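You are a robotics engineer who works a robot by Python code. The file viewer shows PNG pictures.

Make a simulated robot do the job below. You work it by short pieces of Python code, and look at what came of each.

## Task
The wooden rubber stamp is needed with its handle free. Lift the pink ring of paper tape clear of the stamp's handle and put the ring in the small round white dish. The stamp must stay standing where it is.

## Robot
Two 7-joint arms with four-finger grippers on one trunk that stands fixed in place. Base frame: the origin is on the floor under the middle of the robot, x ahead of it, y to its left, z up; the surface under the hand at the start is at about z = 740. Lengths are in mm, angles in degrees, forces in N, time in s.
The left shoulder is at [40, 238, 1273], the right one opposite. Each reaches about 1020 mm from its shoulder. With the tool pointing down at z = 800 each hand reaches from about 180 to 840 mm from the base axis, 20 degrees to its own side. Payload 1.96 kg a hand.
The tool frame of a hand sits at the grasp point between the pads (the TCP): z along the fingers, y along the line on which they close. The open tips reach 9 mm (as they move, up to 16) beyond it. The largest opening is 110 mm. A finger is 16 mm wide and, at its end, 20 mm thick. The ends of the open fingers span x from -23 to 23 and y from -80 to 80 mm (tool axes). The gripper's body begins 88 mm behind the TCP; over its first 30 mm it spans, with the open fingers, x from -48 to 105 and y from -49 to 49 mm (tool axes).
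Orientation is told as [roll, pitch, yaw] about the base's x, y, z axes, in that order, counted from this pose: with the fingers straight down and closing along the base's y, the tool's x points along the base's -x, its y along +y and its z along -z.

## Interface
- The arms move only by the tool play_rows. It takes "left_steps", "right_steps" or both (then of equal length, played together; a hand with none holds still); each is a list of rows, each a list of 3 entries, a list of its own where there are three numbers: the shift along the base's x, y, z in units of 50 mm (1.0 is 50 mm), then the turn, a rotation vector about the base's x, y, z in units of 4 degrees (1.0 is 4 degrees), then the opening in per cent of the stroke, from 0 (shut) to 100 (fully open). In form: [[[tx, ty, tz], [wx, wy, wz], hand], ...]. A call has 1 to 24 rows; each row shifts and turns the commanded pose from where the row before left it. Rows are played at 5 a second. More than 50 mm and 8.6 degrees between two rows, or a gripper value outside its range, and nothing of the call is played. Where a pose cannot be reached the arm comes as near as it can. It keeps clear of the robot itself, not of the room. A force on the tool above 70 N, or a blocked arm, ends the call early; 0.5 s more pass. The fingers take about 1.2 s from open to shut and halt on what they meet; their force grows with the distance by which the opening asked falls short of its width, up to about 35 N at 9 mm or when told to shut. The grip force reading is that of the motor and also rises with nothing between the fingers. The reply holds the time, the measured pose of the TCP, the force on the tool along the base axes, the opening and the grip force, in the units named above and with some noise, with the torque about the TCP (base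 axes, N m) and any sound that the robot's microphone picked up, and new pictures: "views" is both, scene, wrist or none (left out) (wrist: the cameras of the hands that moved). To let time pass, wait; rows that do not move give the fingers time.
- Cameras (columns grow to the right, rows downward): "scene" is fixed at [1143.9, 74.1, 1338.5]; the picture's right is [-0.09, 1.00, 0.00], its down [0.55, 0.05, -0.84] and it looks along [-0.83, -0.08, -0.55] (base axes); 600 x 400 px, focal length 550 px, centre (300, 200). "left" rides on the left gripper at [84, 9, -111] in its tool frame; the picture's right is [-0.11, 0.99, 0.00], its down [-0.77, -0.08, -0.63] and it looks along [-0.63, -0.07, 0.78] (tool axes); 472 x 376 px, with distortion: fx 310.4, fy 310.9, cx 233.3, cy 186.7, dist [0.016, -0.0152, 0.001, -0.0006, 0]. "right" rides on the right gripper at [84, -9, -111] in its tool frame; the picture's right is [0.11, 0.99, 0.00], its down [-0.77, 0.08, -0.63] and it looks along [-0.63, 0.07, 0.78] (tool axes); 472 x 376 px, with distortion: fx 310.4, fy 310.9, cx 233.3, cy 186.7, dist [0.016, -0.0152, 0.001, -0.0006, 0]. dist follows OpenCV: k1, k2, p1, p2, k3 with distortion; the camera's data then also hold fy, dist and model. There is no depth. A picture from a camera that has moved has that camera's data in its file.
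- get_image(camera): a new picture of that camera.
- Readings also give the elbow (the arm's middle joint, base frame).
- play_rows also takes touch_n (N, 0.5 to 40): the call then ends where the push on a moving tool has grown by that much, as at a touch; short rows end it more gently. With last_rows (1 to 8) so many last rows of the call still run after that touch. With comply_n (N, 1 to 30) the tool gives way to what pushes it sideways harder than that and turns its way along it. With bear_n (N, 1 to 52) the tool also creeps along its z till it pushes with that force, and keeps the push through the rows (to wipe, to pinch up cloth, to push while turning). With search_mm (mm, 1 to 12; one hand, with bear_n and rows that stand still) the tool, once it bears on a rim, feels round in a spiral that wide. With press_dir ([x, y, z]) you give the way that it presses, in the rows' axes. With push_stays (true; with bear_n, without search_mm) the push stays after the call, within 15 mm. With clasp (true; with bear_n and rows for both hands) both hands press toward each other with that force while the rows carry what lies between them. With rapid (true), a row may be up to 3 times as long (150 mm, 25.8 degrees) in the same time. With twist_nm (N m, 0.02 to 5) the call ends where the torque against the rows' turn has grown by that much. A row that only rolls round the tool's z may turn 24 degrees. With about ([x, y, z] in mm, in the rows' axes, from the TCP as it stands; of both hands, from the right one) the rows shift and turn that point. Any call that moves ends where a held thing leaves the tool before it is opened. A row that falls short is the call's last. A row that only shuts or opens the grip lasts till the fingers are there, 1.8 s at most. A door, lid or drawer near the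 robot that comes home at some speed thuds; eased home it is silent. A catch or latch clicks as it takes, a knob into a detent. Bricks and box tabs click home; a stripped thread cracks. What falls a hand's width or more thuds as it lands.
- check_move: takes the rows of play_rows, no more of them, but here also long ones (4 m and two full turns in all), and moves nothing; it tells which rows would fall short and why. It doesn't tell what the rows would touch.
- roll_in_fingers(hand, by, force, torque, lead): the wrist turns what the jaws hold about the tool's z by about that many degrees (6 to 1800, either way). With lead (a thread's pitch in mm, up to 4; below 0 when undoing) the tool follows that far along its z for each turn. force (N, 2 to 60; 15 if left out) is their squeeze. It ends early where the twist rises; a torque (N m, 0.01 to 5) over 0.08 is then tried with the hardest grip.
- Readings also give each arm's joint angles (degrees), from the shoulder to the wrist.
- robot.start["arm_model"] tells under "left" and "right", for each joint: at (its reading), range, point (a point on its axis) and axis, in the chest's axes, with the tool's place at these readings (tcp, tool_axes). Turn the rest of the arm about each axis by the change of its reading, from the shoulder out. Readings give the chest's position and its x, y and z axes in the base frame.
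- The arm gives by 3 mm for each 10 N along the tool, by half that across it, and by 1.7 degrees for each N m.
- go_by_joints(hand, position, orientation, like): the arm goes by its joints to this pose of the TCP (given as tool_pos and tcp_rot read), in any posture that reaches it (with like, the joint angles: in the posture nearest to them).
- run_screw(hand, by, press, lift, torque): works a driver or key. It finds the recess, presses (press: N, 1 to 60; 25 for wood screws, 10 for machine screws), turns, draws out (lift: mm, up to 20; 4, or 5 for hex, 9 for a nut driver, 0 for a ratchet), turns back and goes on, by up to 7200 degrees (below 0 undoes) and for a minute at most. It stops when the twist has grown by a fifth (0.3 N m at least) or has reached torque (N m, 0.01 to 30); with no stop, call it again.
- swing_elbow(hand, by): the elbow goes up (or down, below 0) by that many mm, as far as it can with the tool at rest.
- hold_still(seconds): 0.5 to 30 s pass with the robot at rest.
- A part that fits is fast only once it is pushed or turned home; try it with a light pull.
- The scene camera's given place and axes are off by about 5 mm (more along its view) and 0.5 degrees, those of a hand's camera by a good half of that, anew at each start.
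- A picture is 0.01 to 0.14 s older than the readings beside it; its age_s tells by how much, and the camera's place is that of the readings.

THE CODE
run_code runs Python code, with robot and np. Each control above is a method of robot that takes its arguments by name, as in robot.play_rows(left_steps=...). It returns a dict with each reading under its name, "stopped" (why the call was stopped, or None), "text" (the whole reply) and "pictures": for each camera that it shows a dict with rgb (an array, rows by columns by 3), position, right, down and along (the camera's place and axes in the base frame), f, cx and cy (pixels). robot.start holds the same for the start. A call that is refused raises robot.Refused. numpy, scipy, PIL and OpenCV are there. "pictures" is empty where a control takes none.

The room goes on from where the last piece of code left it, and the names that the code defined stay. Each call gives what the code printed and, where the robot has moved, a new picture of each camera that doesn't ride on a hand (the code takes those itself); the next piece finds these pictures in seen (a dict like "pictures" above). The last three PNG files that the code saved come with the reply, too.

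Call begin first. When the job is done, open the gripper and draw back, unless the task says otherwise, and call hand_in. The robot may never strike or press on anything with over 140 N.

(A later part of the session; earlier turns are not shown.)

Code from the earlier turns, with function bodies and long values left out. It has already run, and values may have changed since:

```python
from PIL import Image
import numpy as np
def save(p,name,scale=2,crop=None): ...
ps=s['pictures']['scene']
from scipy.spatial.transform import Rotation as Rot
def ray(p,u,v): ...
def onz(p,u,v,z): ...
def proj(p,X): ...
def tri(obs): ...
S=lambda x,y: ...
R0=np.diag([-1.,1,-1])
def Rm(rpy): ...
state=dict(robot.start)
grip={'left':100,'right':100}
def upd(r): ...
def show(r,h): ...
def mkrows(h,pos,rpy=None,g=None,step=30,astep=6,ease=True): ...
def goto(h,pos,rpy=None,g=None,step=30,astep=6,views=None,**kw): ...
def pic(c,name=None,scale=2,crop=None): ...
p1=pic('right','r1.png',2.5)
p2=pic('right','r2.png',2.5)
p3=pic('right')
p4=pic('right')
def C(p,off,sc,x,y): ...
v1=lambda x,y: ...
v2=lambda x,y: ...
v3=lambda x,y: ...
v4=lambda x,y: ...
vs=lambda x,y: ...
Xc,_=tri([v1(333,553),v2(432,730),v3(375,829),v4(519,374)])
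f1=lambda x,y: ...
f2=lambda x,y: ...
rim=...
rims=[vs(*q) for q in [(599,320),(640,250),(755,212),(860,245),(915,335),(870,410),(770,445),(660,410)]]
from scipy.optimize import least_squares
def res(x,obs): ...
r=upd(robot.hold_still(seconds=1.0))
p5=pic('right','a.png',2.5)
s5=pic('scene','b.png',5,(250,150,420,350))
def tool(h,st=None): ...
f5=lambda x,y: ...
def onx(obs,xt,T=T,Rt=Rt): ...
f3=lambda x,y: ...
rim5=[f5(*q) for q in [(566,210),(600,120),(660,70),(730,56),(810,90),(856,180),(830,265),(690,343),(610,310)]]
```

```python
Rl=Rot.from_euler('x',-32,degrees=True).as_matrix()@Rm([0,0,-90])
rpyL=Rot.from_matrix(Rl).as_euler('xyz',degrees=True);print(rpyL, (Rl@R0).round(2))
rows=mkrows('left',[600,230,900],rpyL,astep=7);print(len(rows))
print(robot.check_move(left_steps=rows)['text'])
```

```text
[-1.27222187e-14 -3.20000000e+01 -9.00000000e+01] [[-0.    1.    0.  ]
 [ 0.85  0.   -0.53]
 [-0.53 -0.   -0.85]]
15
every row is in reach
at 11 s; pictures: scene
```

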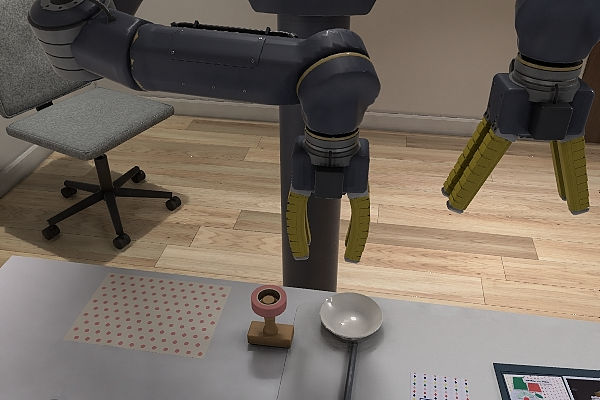

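```python
r=goto('right',[604,-13.5,870],[0,0,0],g=64)
r=goto('left',[600,230,900],rpyL,astep=7)
robot.hold_still(seconds=0.5)
l1=pic('left','a.png',2.5)
```

```text
t 12.5 stop None ('tool_pos', [603.8, -14.4, 871.2]) ('tcp_rot', [0.0, 0.0, 0.1]) ('wrist_force', [0.2, 0.5, 0.1]) ('wrist_torque', [-0.03, 0.06, 0.02]) ('grip_width', 70.7) ('finger_force', 2.4) ('elbow', [446.4, -318.1, 1114.0]) ("right joints allow a turn about the tool's z of", [70.0, -280.0])
t 16.0 stop None ('tool_pos', [601.6, 229.5, 899.1]) ('tcp_rot', [0.0, -32.3, -90.1]) ('wrist_force', [0.5, -0.3, 1.5]) ('wrist_torque', [0.03, 0.02, -0.01]) ('grip_width', 110.1) ('finger_force', 0.1) ('elbow', [295.2, 485.4, 1006.4]) ("left joints allow a turn about the tool's z of", [170.0, -200.0])
at 16 s; pictures: scene, a.png
```

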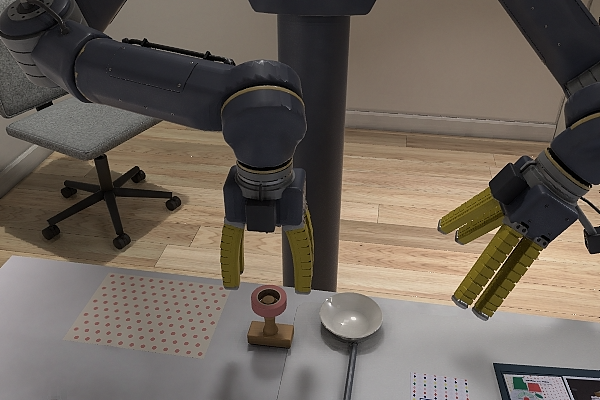

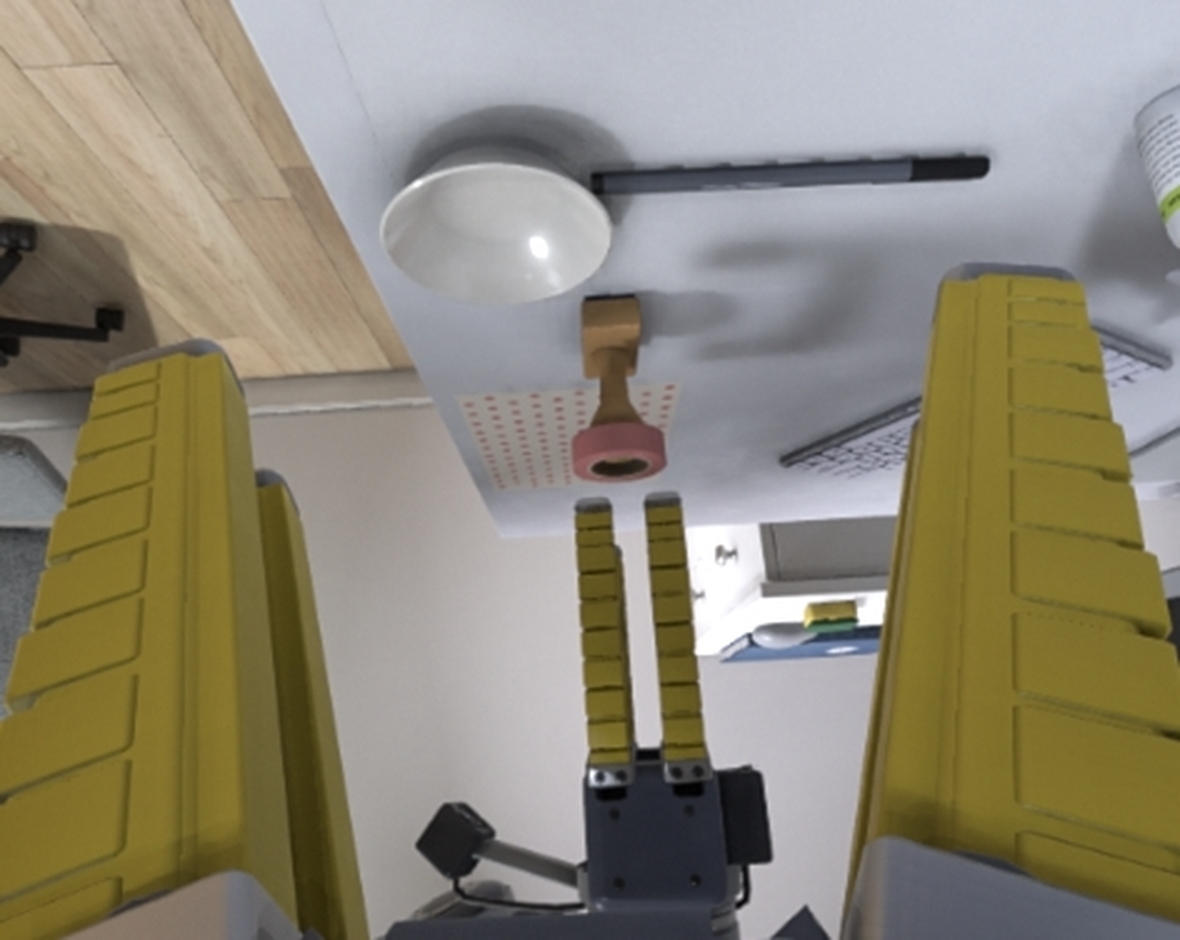

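```python
r=goto('left',[604,150,815],rpyL)
r=goto('right',[604,-13.5,845],[0,0,0],g=58,step=10)
r=upd(robot.hold_still(seconds=0.7));show(r,'right');show(r,'left')
l2=pic('left')
def savef(p,name,scale,crop):
    im=Image.fromarray(p['rgb'].astype(np.uint8)).crop(crop)
    im=im.resize((im.width*scale,im.height*scale),Image.BICUBIC).rotate(180);im.save(name)
print(proj(l2,[state['right_tool_pos'],Xc]))
savef(l2,'a.png',8,(185,110,305,250))
p6=pic('right','b.png',5,(130,60,350,220))
```

```text
t 17.7 stop None ('tool_pos', [602.5, 150.2, 814.7]) ('tcp_rot', [-0.3, -31.7, -89.9]) ('wrist_force', [0.1, -0.6, 0.9]) ('wrist_torque', [-0.02, -0.02, -0.02]) ('grip_width', 110.1) ('finger_force', 0.0) ('elbow', [292.2, 411.3, 952.2]) ("left joints allow a turn about the tool's z of", [150.0, -200.0])
t 18.7 stop None ('tool_pos', [605.2, -13.5, 843.3]) ('tcp_rot', [-0.1, 0.0, 0.1]) ('wrist_force', [0.2, 0.1, 0.3]) ('wrist_torque', [0.01, 0.0, 0.0]) ('grip_width', 64.9) ('finger_force', 2.9) ('elbow', [439.4, -314.6, 1099.0]) ("right joints allow a turn about the tool's z of", [70.0, -270.0])
t 19.4 stop None ('tool_pos', [605.2, -13.6, 843.4]) ('tcp_rot', [-0.1, -0.1, 0.1]) ('wrist_force', [-0.6, 0.2, 0.0]) ('mean force', [0.11, -0.14, -0.08]) ('wrist_torque', [0.01, 0.04, -0.01]) ('grip_width', 64.9) ('finger_force', 2.6) ('elbow', [439.4, -314.6, 1099.0])
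t 19.4 stop None ('tool_pos', [602.4, 150.2, 814.9]) ('tcp_rot', [-0.2, -31.6, -90.0]) ('wrist_force', [-0.1, -0.7, 1.0]) ('mean force', [-0.04, 0.11, 0.43]) ('wrist_torque', [0.02, 0.02, -0.04]) ('grip_width', 110.1) ('finger_force', 0.2) ('elbow', [292.2, 411.3, 952.2])
[[252.41769866 271.29614792]
 [249.33864851 243.77890854]]
at 19 s; pictures: scene, a.png, b.png
```

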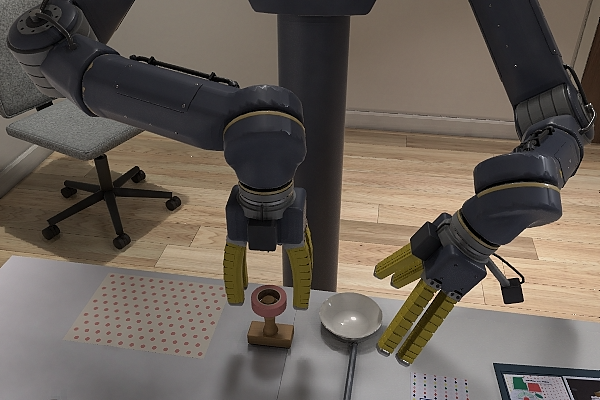

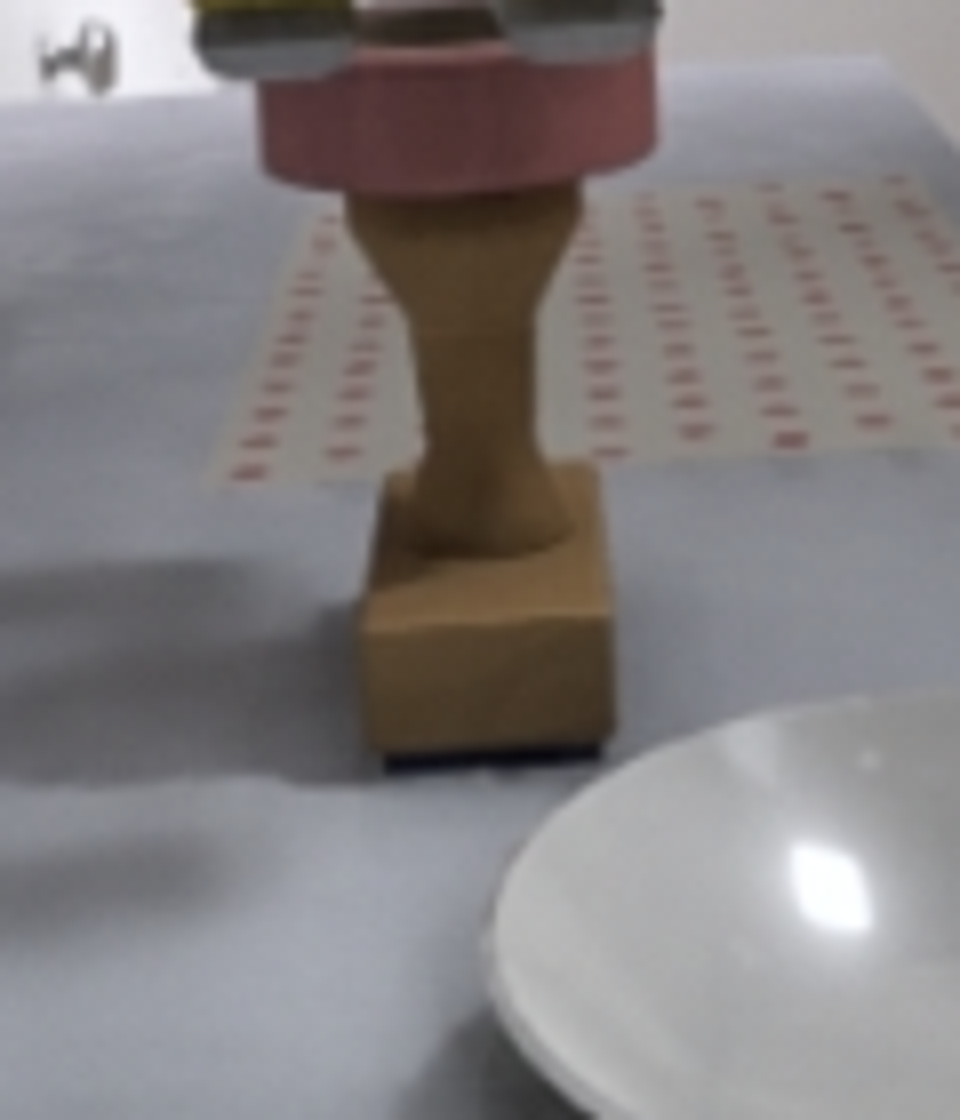

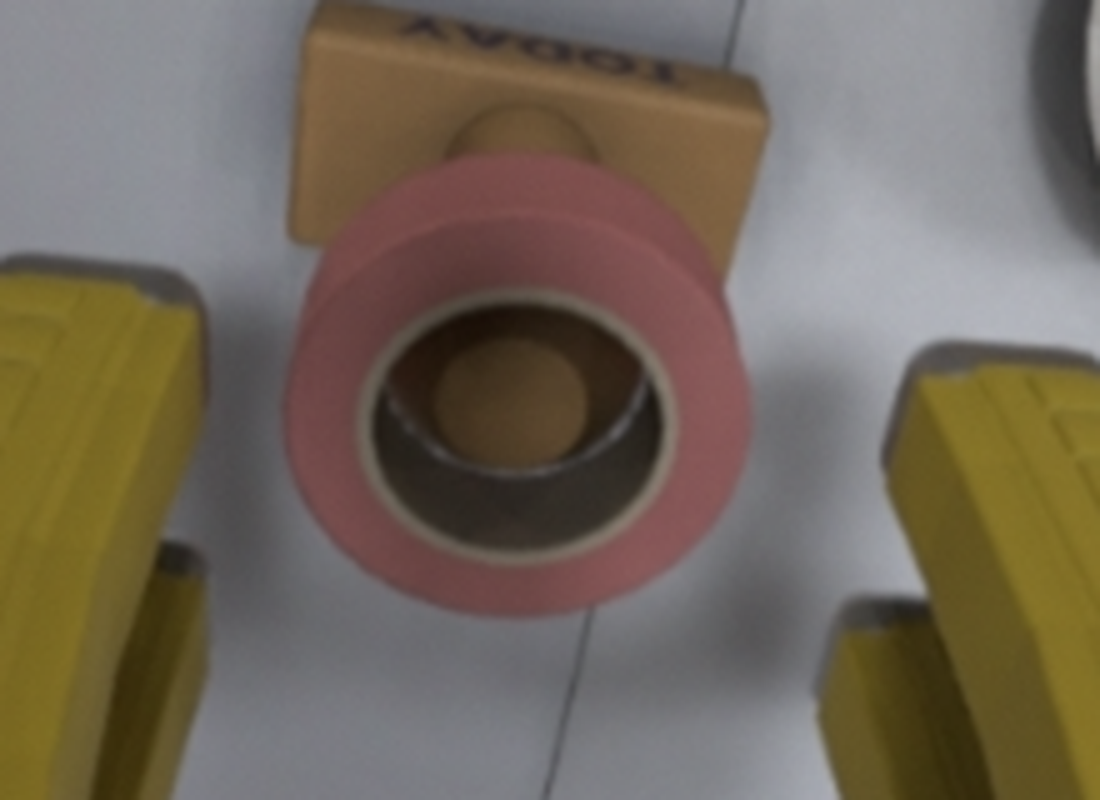

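```python
savef(l2,'a.png',12,(205,210,295,290))
def L(p,x,y,crop=(205,210,295,290),sc=12): return (p,crop[2]-x/sc-0.5,crop[3]-y/sc-0.5)
def ony(obs,y):
    o,d=ray(*obs);return o+d*(y-o[1])/d[1]
v6=lambda x,y:C(p6,(130,60),5,x,y)
print(tri([v1(333,553),v2(432,730),v3(375,829),v4(519,374),v6(518,425)]))
print(onz(*v6(518,425),818.5),onz(*v6(284,415),818.5),onz(*v6(752,425),818.5))
T,Rt=tool('right')
for q in [(205,310),(915,360)]: print(onx(v6(*q),20,T,Rt))
```

```text
(array([603.80542378, -12.92665927, 818.5519422 ]), [np.float64(0.7332503477720905), np.float64(0.6646205731520801), np.float64(0.5078793867109815), np.float64(1.4597814698806657), np.float64(0.8773174494140944)])
[602.92124476 -12.55215541 818.5       ] [604.33572632 -36.12185639 818.5       ] [600.34200817  11.00056368 818.5       ]
[ 20.         -27.5853053    9.63173859]
[20.         34.99805189 12.98054482]
at 19 s; pictures: a.png
```

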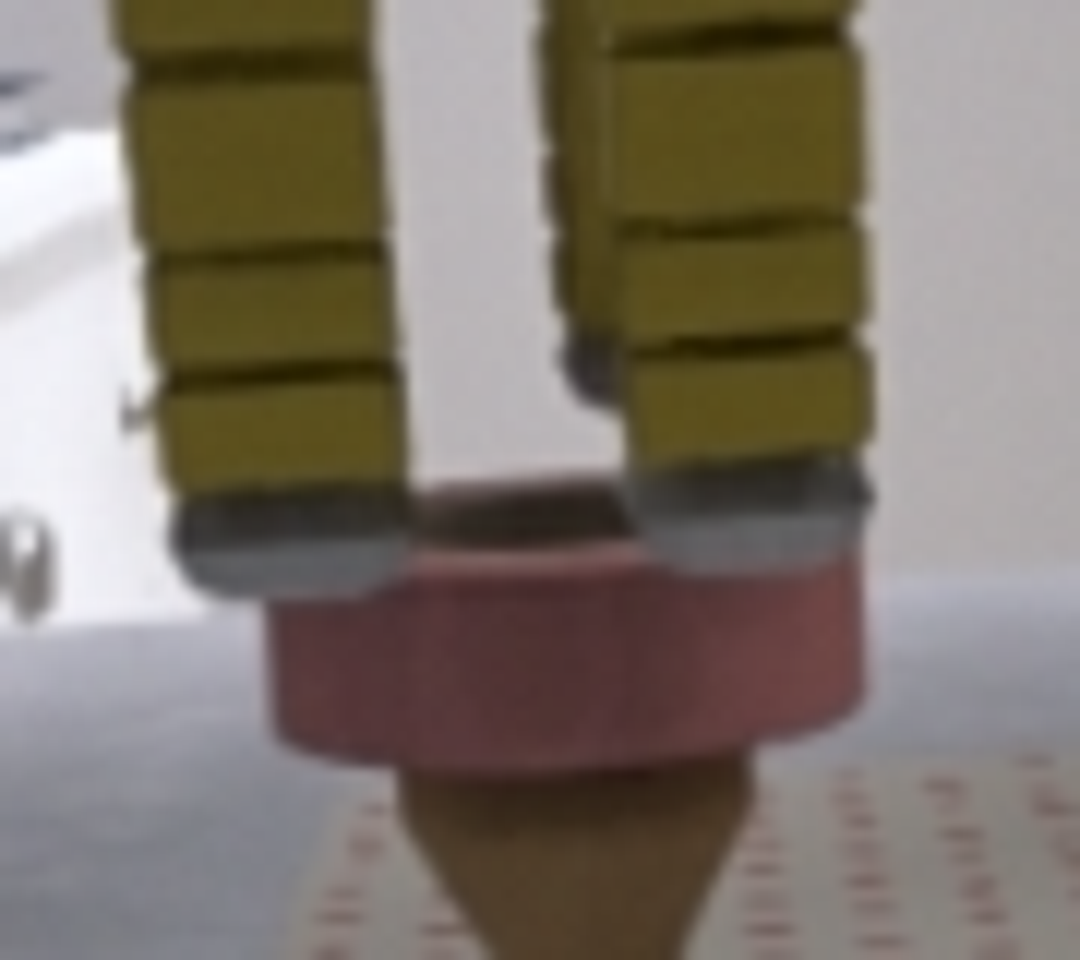

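```python
yc=-13
print('near tips bottom', ony(L(l2,295,598),yc+47), ony(L(l2,745,575),yc+47))
print('near tips edges', [np.round(ony(L(l2,*q),yc+50),1) for q in [(170,545),(412,530),(622,510),(872,495)]])
print('far tip', ony(L(l2,600,408),yc-36), ony(L(l2,560,360),yc-36))
print('ring top near', ony(L(l2,540,570),yc+24),'ring bottom near',ony(L(l2,555,773),yc+24),'top far',ony(L(l2,530,480),yc-24))
print('ring sides',ony(L(l2,270,660),yc),ony(L(l2,864,630),yc))
```

```text
near tips bottom [622.0612113   34.         823.59351853] [592.36928912  34.         823.09765697]
near tips edges [array([629.6,  37. , 828. ]), array([614.1,  37. , 827.9]), array([600.4,  37. , 828.3]), array([584.1,  37. , 828.2])]
far tip [597.14571323 -49.         824.59502972] [600.33959633 -49.         828.87139656]
ring top near [605.18072758  11.         820.63952378] ring bottom near [605.11941246  11.         805.79735156] top far [604.01147354 -37.         820.48131381]
ring sides [626.08505447 -13.         811.18767163] [579.08358334 -13.         810.31350861]
at 19 s; pictures: none, as the robot has not moved
```

```python
def nudge(h,d,g=None,n=1,wait=2,**kw):
    if g is not None: grip[h]=g
    rows=[[(np.array(d)/50/n).tolist(),[0,0,0],grip[h]]]*n+[[[0,0,0],[0,0,0],grip[h]]]*wait
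    r=upd(robot.play_rows(**{h+'_steps':rows},**kw));show(r,h);return r
r=nudge('right',[-4,-2.5,0])
r=nudge('right',[0,0,-10.5],n=4,g=54)
l3=pic('left');savef(l3,'a.png',12,(205,200,295,280))
p7=pic('right','b.png',5,(130,60,350,220))
s7=pic('scene','c.png',8,(215,260,325,355))
```

```text
t 20.0 stop None ('tool_pos', [602.2, -16.4, 843.9]) ('tcp_rot', [-0.1, -0.1, 0.0]) ('wrist_force', [0.0, -0.2, -0.5]) ('mean force', [0.31, -0.29, 0.1]) ('wrist_torque', [-0.02, 0.05, 0.01]) ('grip_width', 64.9) ('finger_force', 2.8) ('elbow', [440.7, -319.7, 1098.6]) ("right joints allow a turn about the tool's z of", [70.0, -270.0])
t 21.3 stop None ('tool_pos', [601.1, -16.5, 833.0]) ('tcp_rot', [-0.3, 0.4, 0.1]) ('wrist_force', [-0.3, 0.6, 0.4]) ('mean force', [0.31, 0.21, -0.48]) ('wrist_torque', [0.02, -0.01, -0.05]) ('grip_width', 60.3) ('finger_force', 2.3) ('elbow', [440.7, -316.7, 1093.7]) ("right joints allow a turn about the tool's z of", [70.0, -270.0])
at 21 s; pictures: scene, a.png, b.png, c.png
```

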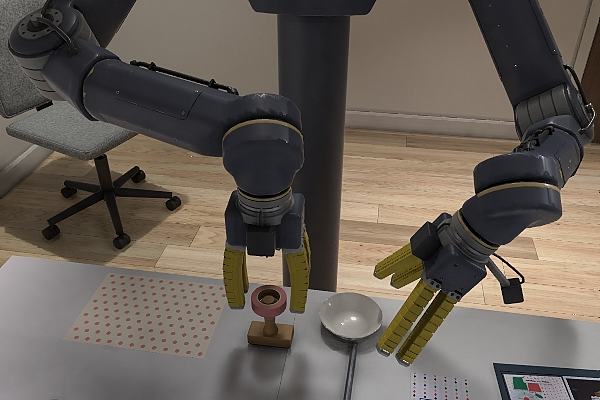

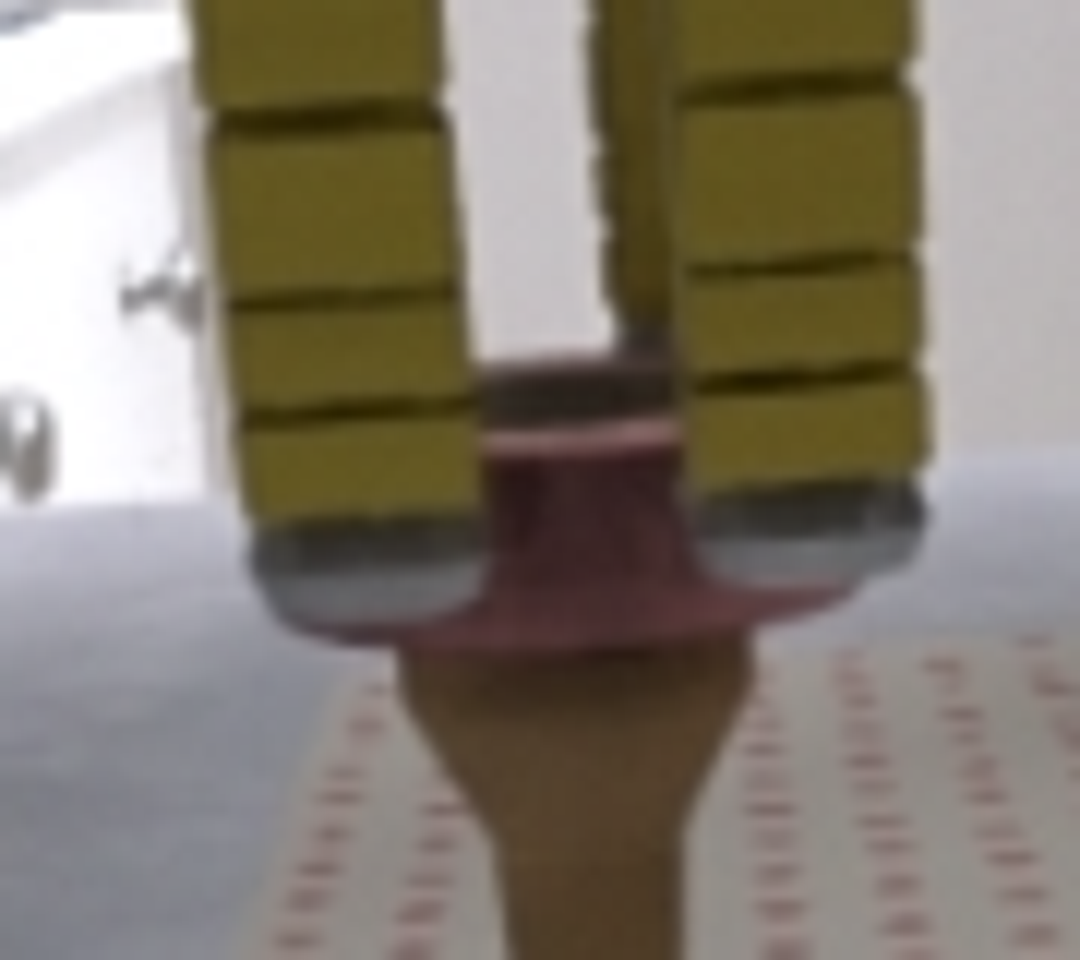

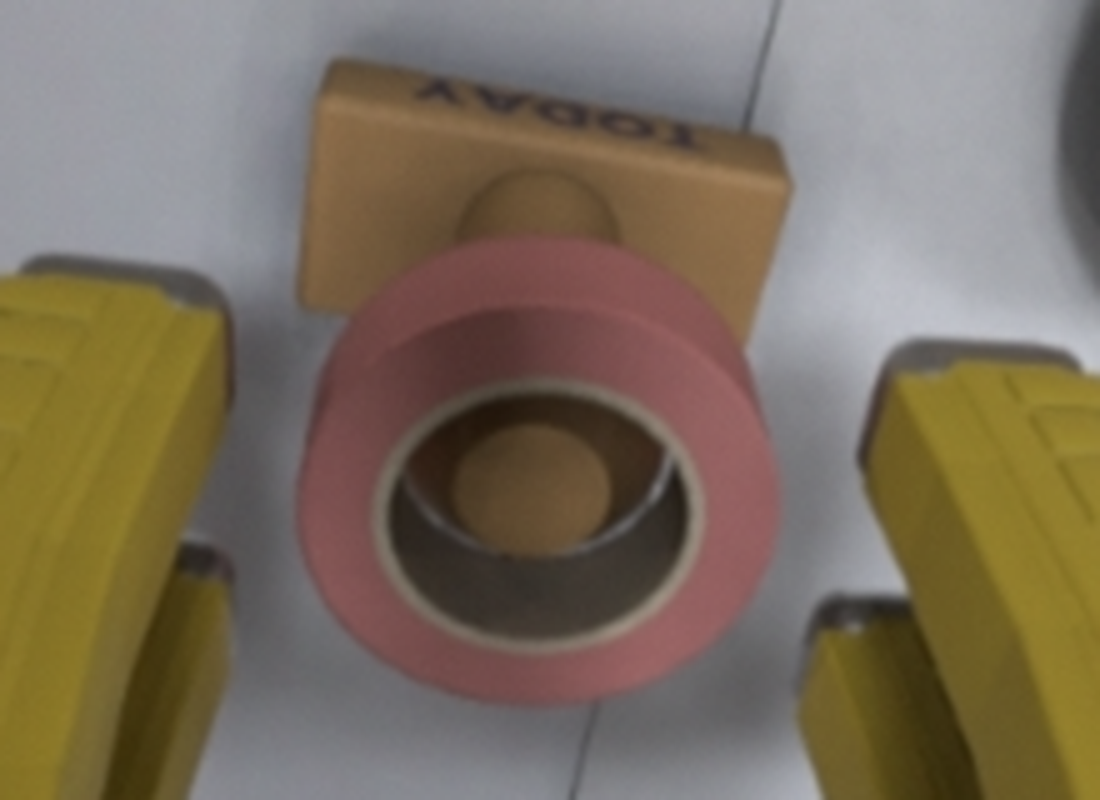

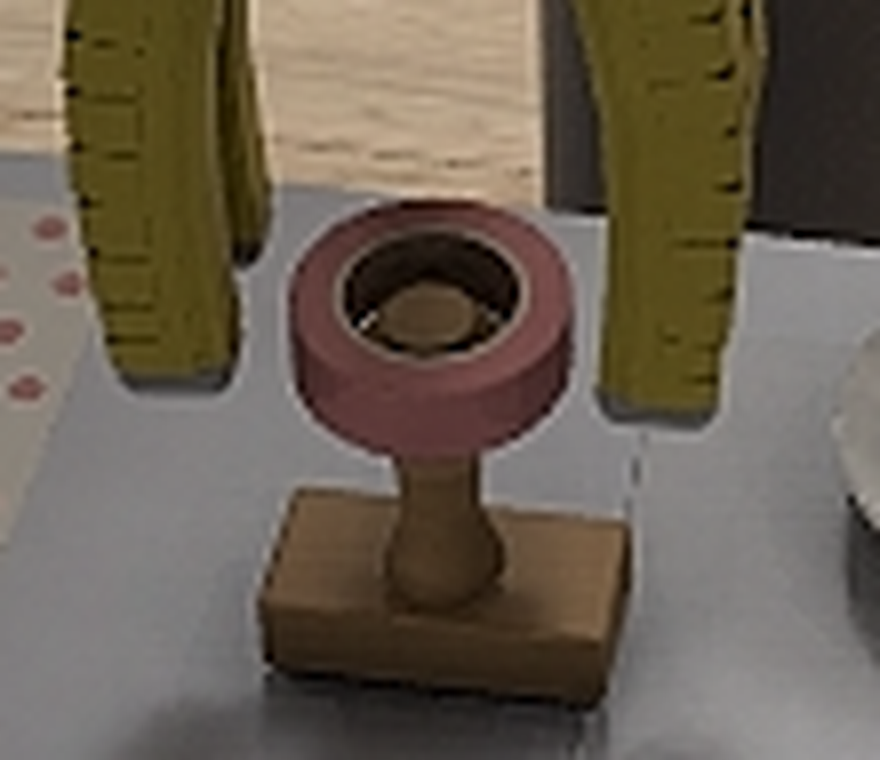

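```python
r=nudge('right',[0,0,0],g=45,wait=2)
r=nudge('right',[0,0,0],g=36,wait=4)
l4=pic('left');savef(l4,'a.png',7,(185,130,315,280))
p8=pic('right','b.png',5,(130,60,350,220))
s8=pic('scene','c.png',8,(215,260,325,355))
```

```text
t 22.8 stop None ('tool_pos', [601.0, -16.5, 833.0]) ('tcp_rot', [-0.3, 0.4, 0.1]) ('wrist_force', [-0.2, 0.1, -0.3]) ('mean force', [-0.03, 0.03, 0.18]) ('wrist_torque', [-0.01, 0.04, 0.01]) ('grip_width', 55.0) ('finger_force', 3.0) ('elbow', [440.7, -316.7, 1093.7]) ("right joints allow a turn about the tool's z of", [70.0, -270.0])
t 24.2 stop None ('tool_pos', [601.0, -16.5, 833.0]) ('tcp_rot', [-0.3, 0.4, 0.1]) ('wrist_force', [0.6, -0.1, 0.1]) ('mean force', [0.18, -0.04, -0.24]) ('wrist_torque', [0.03, 0.02, 0.03]) ('grip_width', 40.6) ('finger_force', 3.5) ('elbow', [440.7, -316.7, 1093.7]) ("right joints allow a turn about the tool's z of", [70.0, -270.0])
at 24 s; pictures: scene, a.png, b.png, c.png
```

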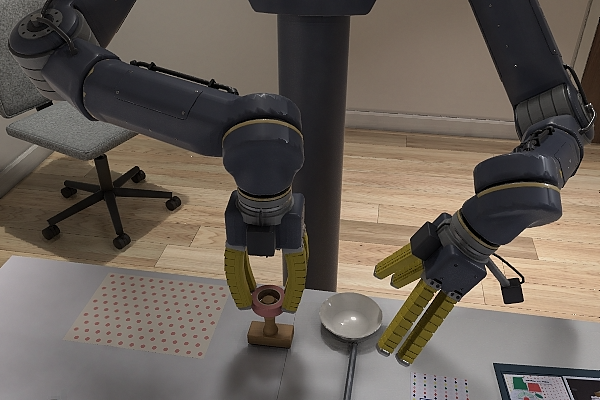

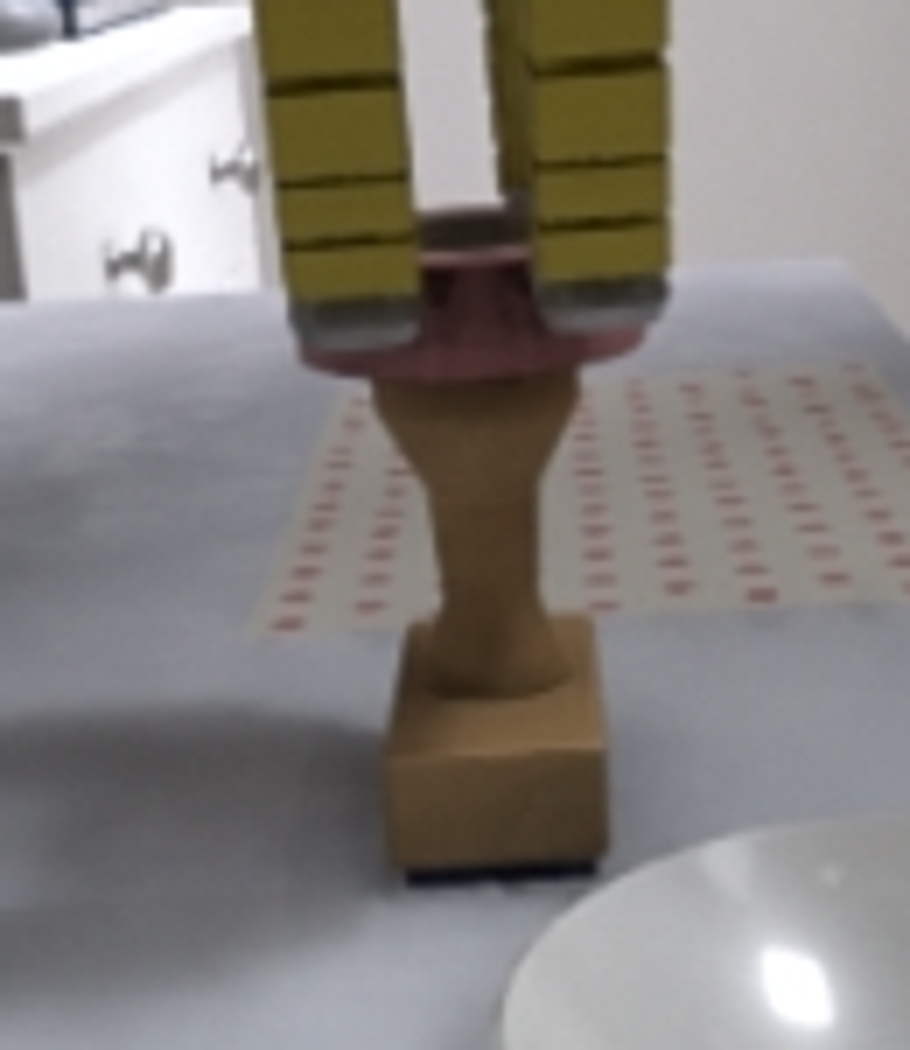

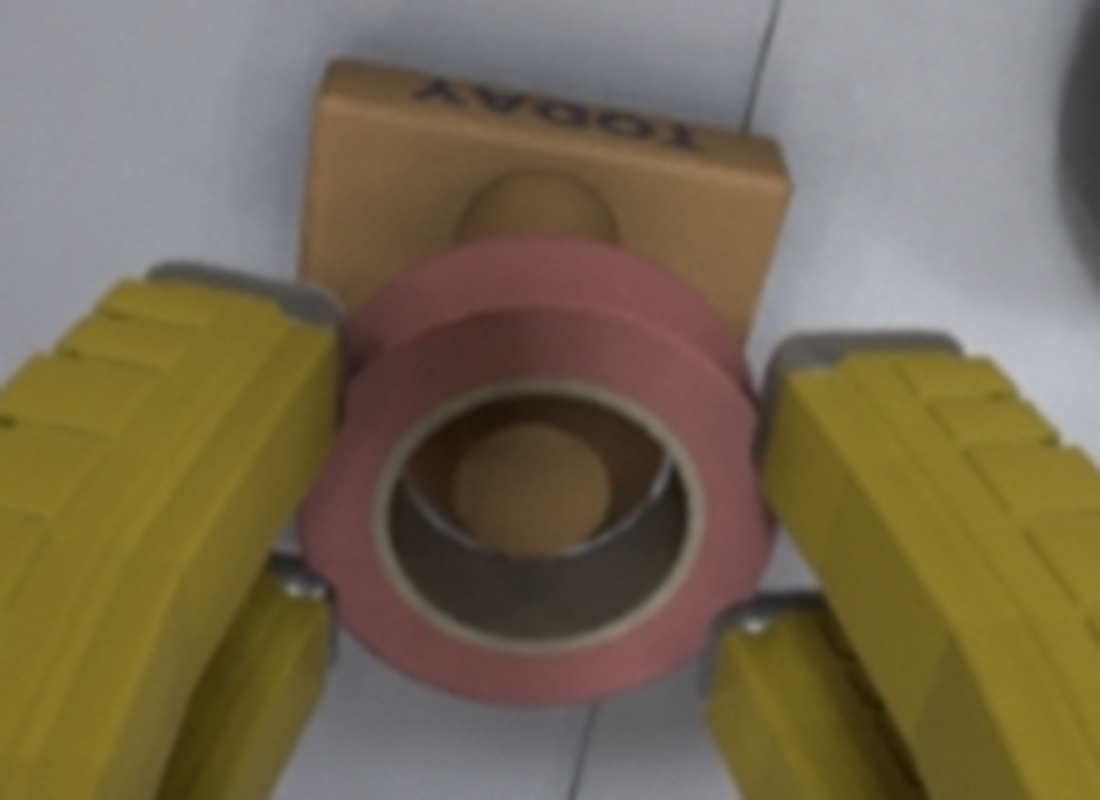

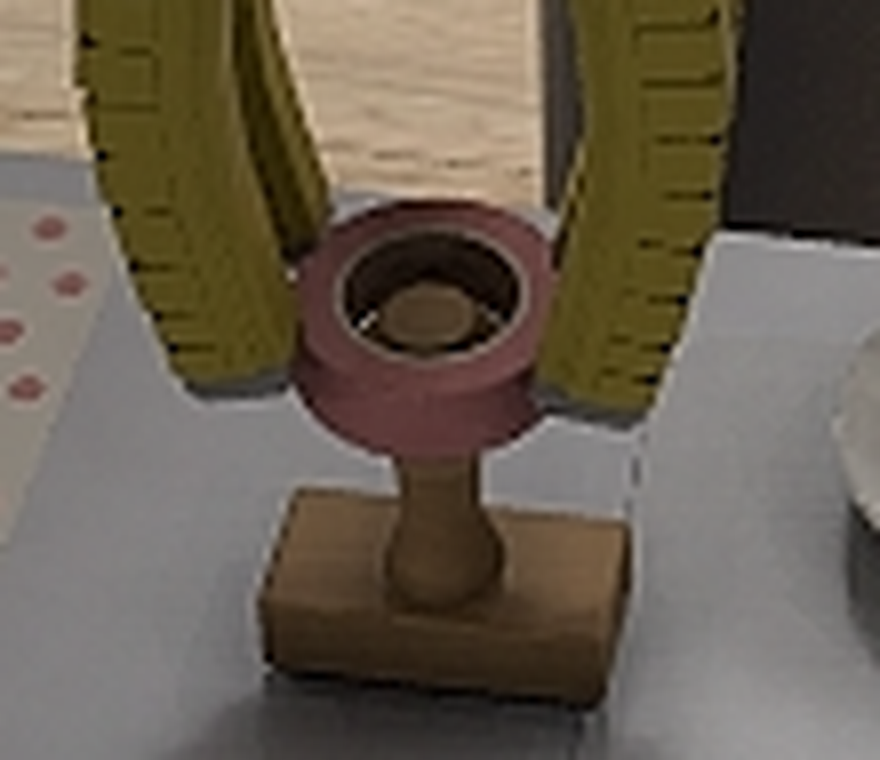

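```python
r=nudge('right',[0,0,0],g=31,wait=4)
l4=pic('left');savef(l4,'a.png',7,(185,130,315,280))
p8=pic('right','b.png',5,(130,60,350,220))
s8=pic('scene','c.png',8,(215,260,325,355))
```

```text
t 25.8 stop None ('tool_pos', [600.0, -16.2, 835.5]) ('tcp_rot', [-0.2, 0.4, 0.0]) ('wrist_force', [-0.1, 0.3, 2.1]) ('mean force', [-0.04, -0.1, 1.72]) ('wrist_torque', [0.02, -0.01, -0.01]) ('grip_width', 38.1) ('finger_force', 12.1) ('elbow', [439.7, -317.7, 1094.6]) ("right joints allow a turn about the tool's z of", [70.0, -270.0])
at 26 s; pictures: scene, a.png, b.png, c.png
```

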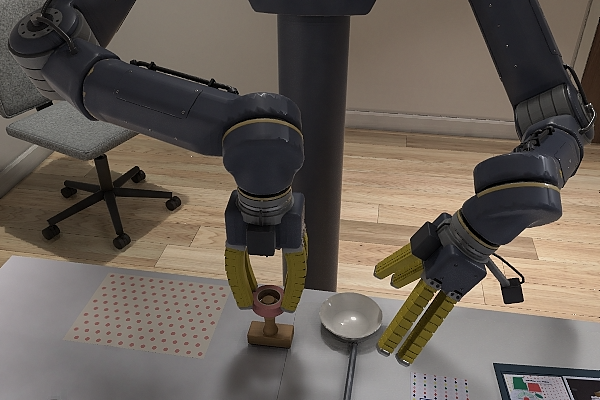

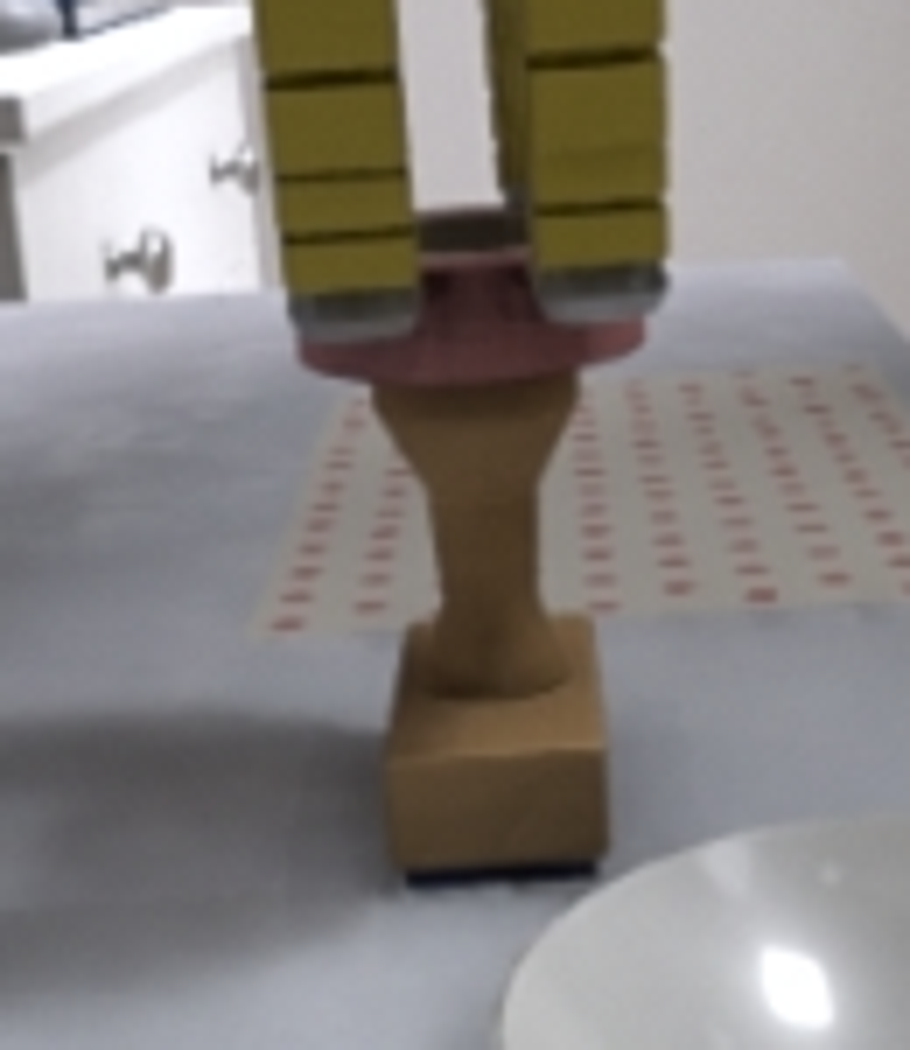

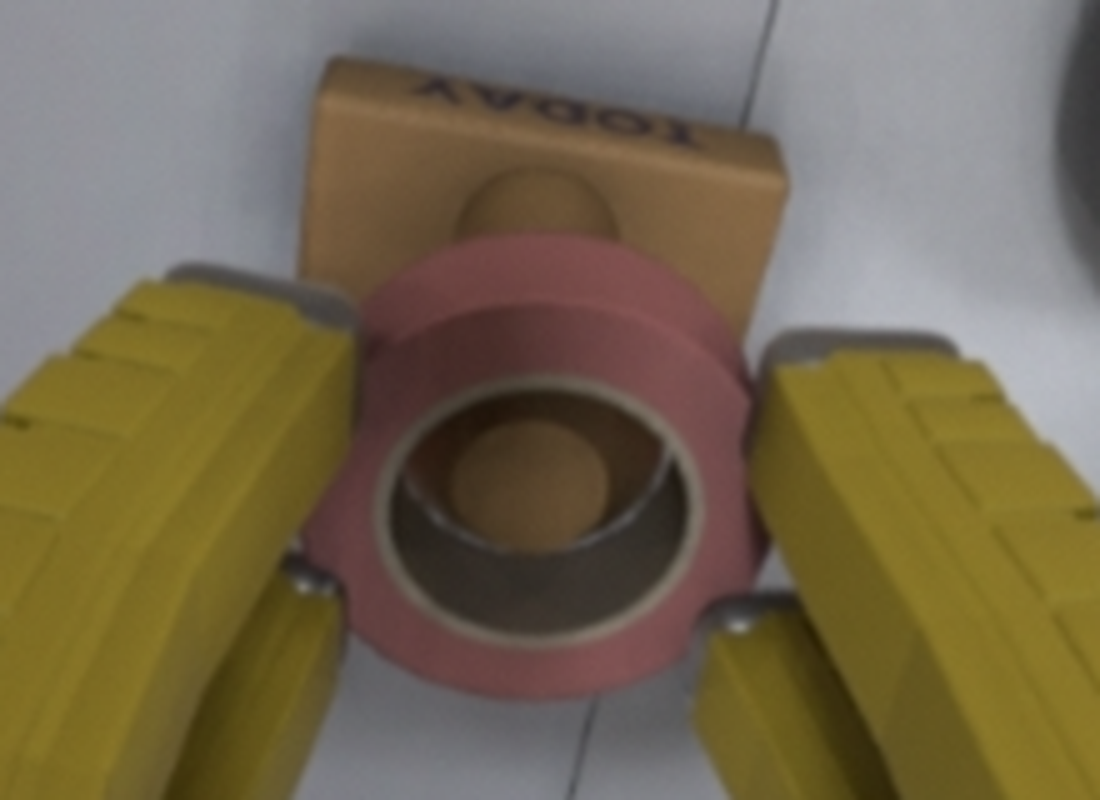

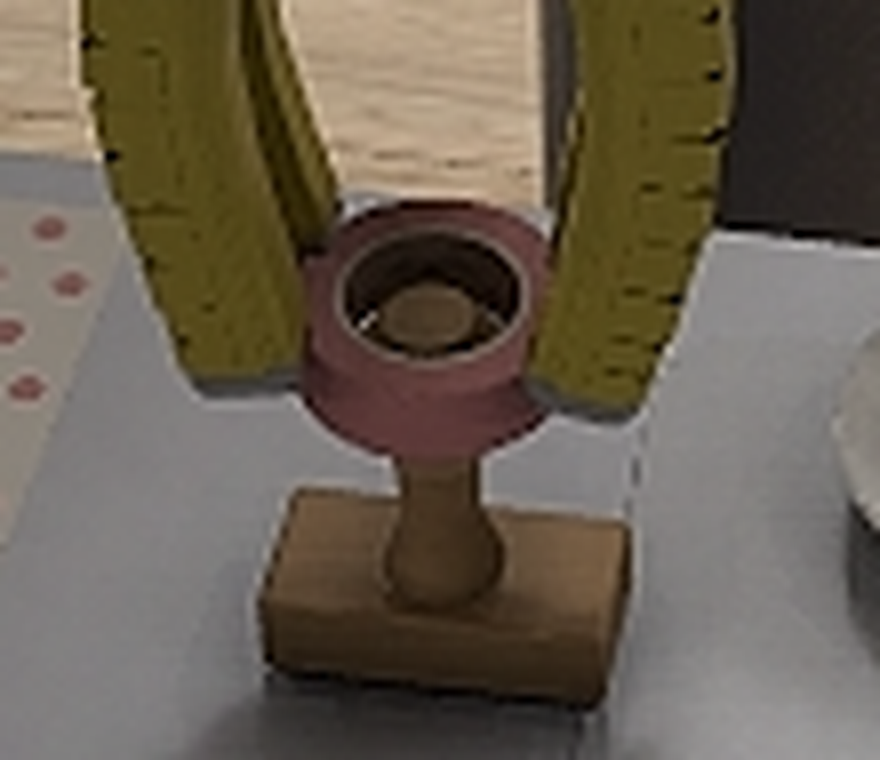

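```python
r=nudge('right',[0,0,10],n=6,wait=3)
l5=pic('left');savef(l5,'a.png',7,(185,130,315,280))
p9=pic('right','b.png',5,(130,60,350,220))
```

```text
t 27.7 stop None ('tool_pos', [600.9, -16.4, 844.5]) ('tcp_rot', [-0.2, 0.4, 0.1]) ('wrist_force', [-0.2, 0.9, 0.7]) ('mean force', [0.01, 0.25, -0.16]) ('wrist_torque', [0.02, 0.01, 0.01]) ('grip_width', 38.1) ('finger_force', 11.7) ('elbow', [442.6, -319.9, 1101.0]) ("right joints allow a turn about the tool's z of", [70.0, -270.0])
at 28 s; pictures: scene, a.png, b.png
```

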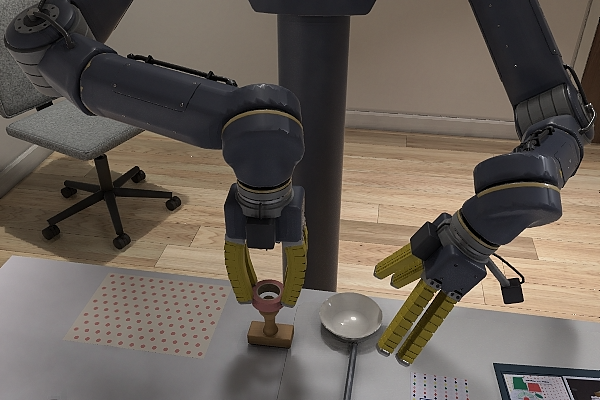

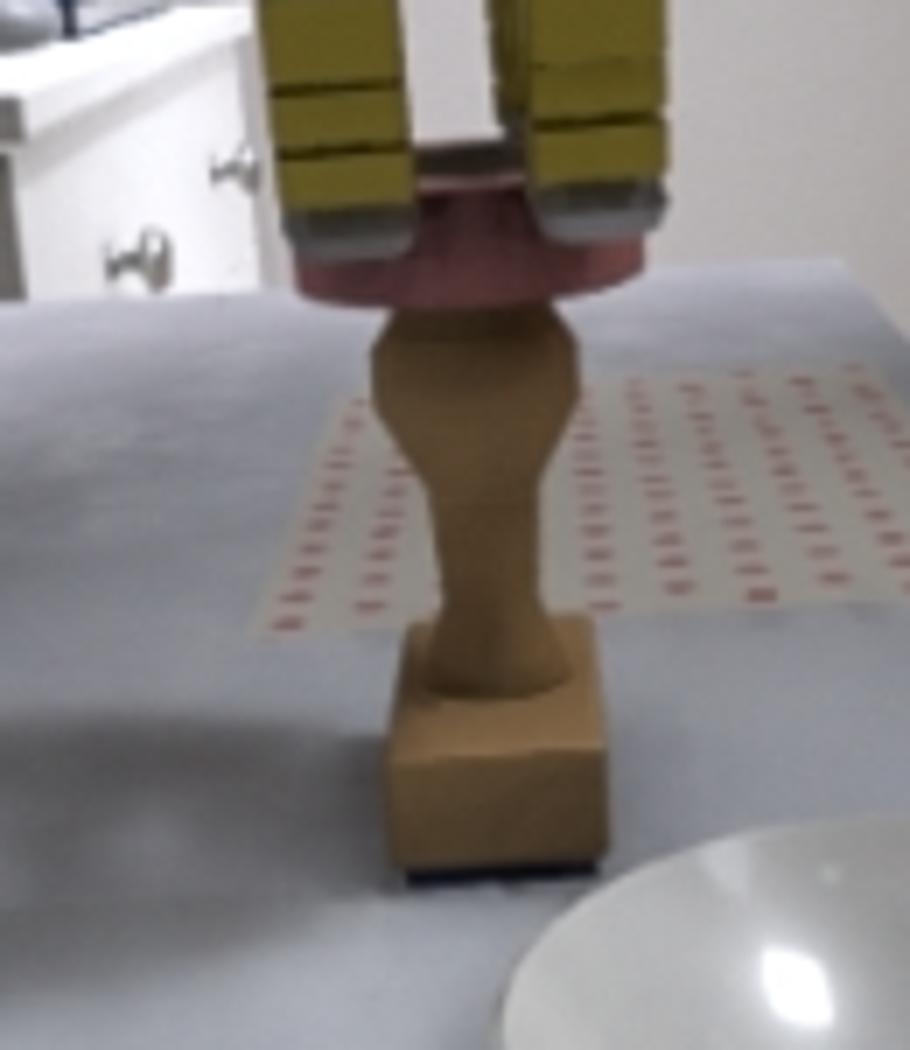

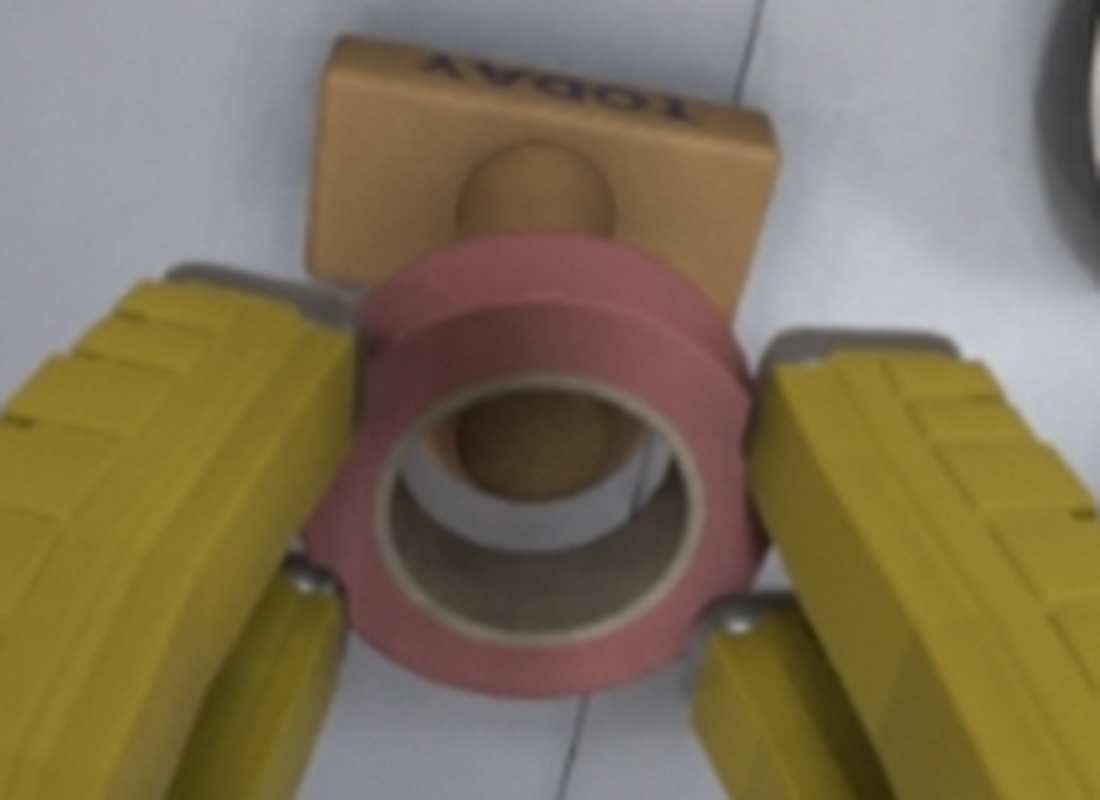

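```python
r=nudge('right',[0,0,30],n=5,wait=1)
r=goto('left',[565,255,815],rpyL)
r=goto('right',[560.5,94.6,874],[0,0,0],step=15)
r=goto('right',[560.5,94.6,812],[0,0,0],step=12)
r=upd(robot.hold_still(seconds=0.6));show(r,'right')
l6=pic('left');savef(l6,'a.png',7,(175,120,315,270))
p10=pic('right','b.png',4,(110,20,370,220))
s10=pic('scene','c.png',8,(295,260,405,355))
```

```text
t 29.1 stop None ('tool_pos', [599.7, -14.6, 874.0]) ('tcp_rot', [-0.3, 0.4, 0.0]) ('wrist_force', [-0.2, 0.3, -0.1]) ('wrist_torque', [-0.01, 0.02, -0.01]) ('grip_width', 38.1) ('finger_force', 11.6) ('elbow', [450.5, -323.2, 1119.8]) ("right joints allow a turn about the tool's z of", [70.0, -280.0])
t 30.4 stop None ('tool_pos', [566.2, 254.4, 815.5]) ('tcp_rot', [0.1, -32.3, -89.9]) ('wrist_force', [-0.2, 0.3, -0.6]) ('wrist_torque', [-0.03, 0.0, 0.02]) ('grip_width', 110.1) ('finger_force', 0.0) ('elbow', [238.2, 486.3, 966.6]) ("left joints allow a turn about the tool's z of", [150.0, -210.0])
t 32.3 stop None ('tool_pos', [562.6, 94.6, 874.2]) ('tcp_rot', [-0.2, -0.1, -0.1]) ('wrist_force', [-0.5, -0.6, -1.0]) ('wrist_torque', [0.01, 0.0, 0.02]) ('grip_width', 38.1) ('finger_force', 11.8) ('elbow', [458.6, -231.5, 1120.2]) ("right joints allow a turn about the tool's z of", [60.0, -290.0])
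t 34.0 stop None ('tool_pos', [559.1, 94.9, 810.8]) ('tcp_rot', [0.4, -0.4, -0.1]) ('wrist_force', [0.3, -0.1, -0.9]) ('wrist_torque', [0.01, 0.02, 0.0]) ('grip_width', 38.1) ('finger_force', 11.5) ('elbow', [437.9, -227.7, 1076.8]) ("right joints allow a turn about the tool's z of", [60.0, -280.0])
t 34.6 stop None ('tool_pos', [558.9, 95.0, 810.8]) ('tcp_rot', [0.4, -0.4, -0.1]) ('wrist_force', [-0.5, 0.8, -1.1]) ('mean force', [0.11, -0.02, -0.31]) ('wrist_torque', [0.0, 0.0, -0.01]) ('grip_width', 38.1) ('finger_force', 11.2) ('elbow', [437.9, -227.7, 1076.8])
at 35 s; pictures: scene, a.png, b.png, c.png
```

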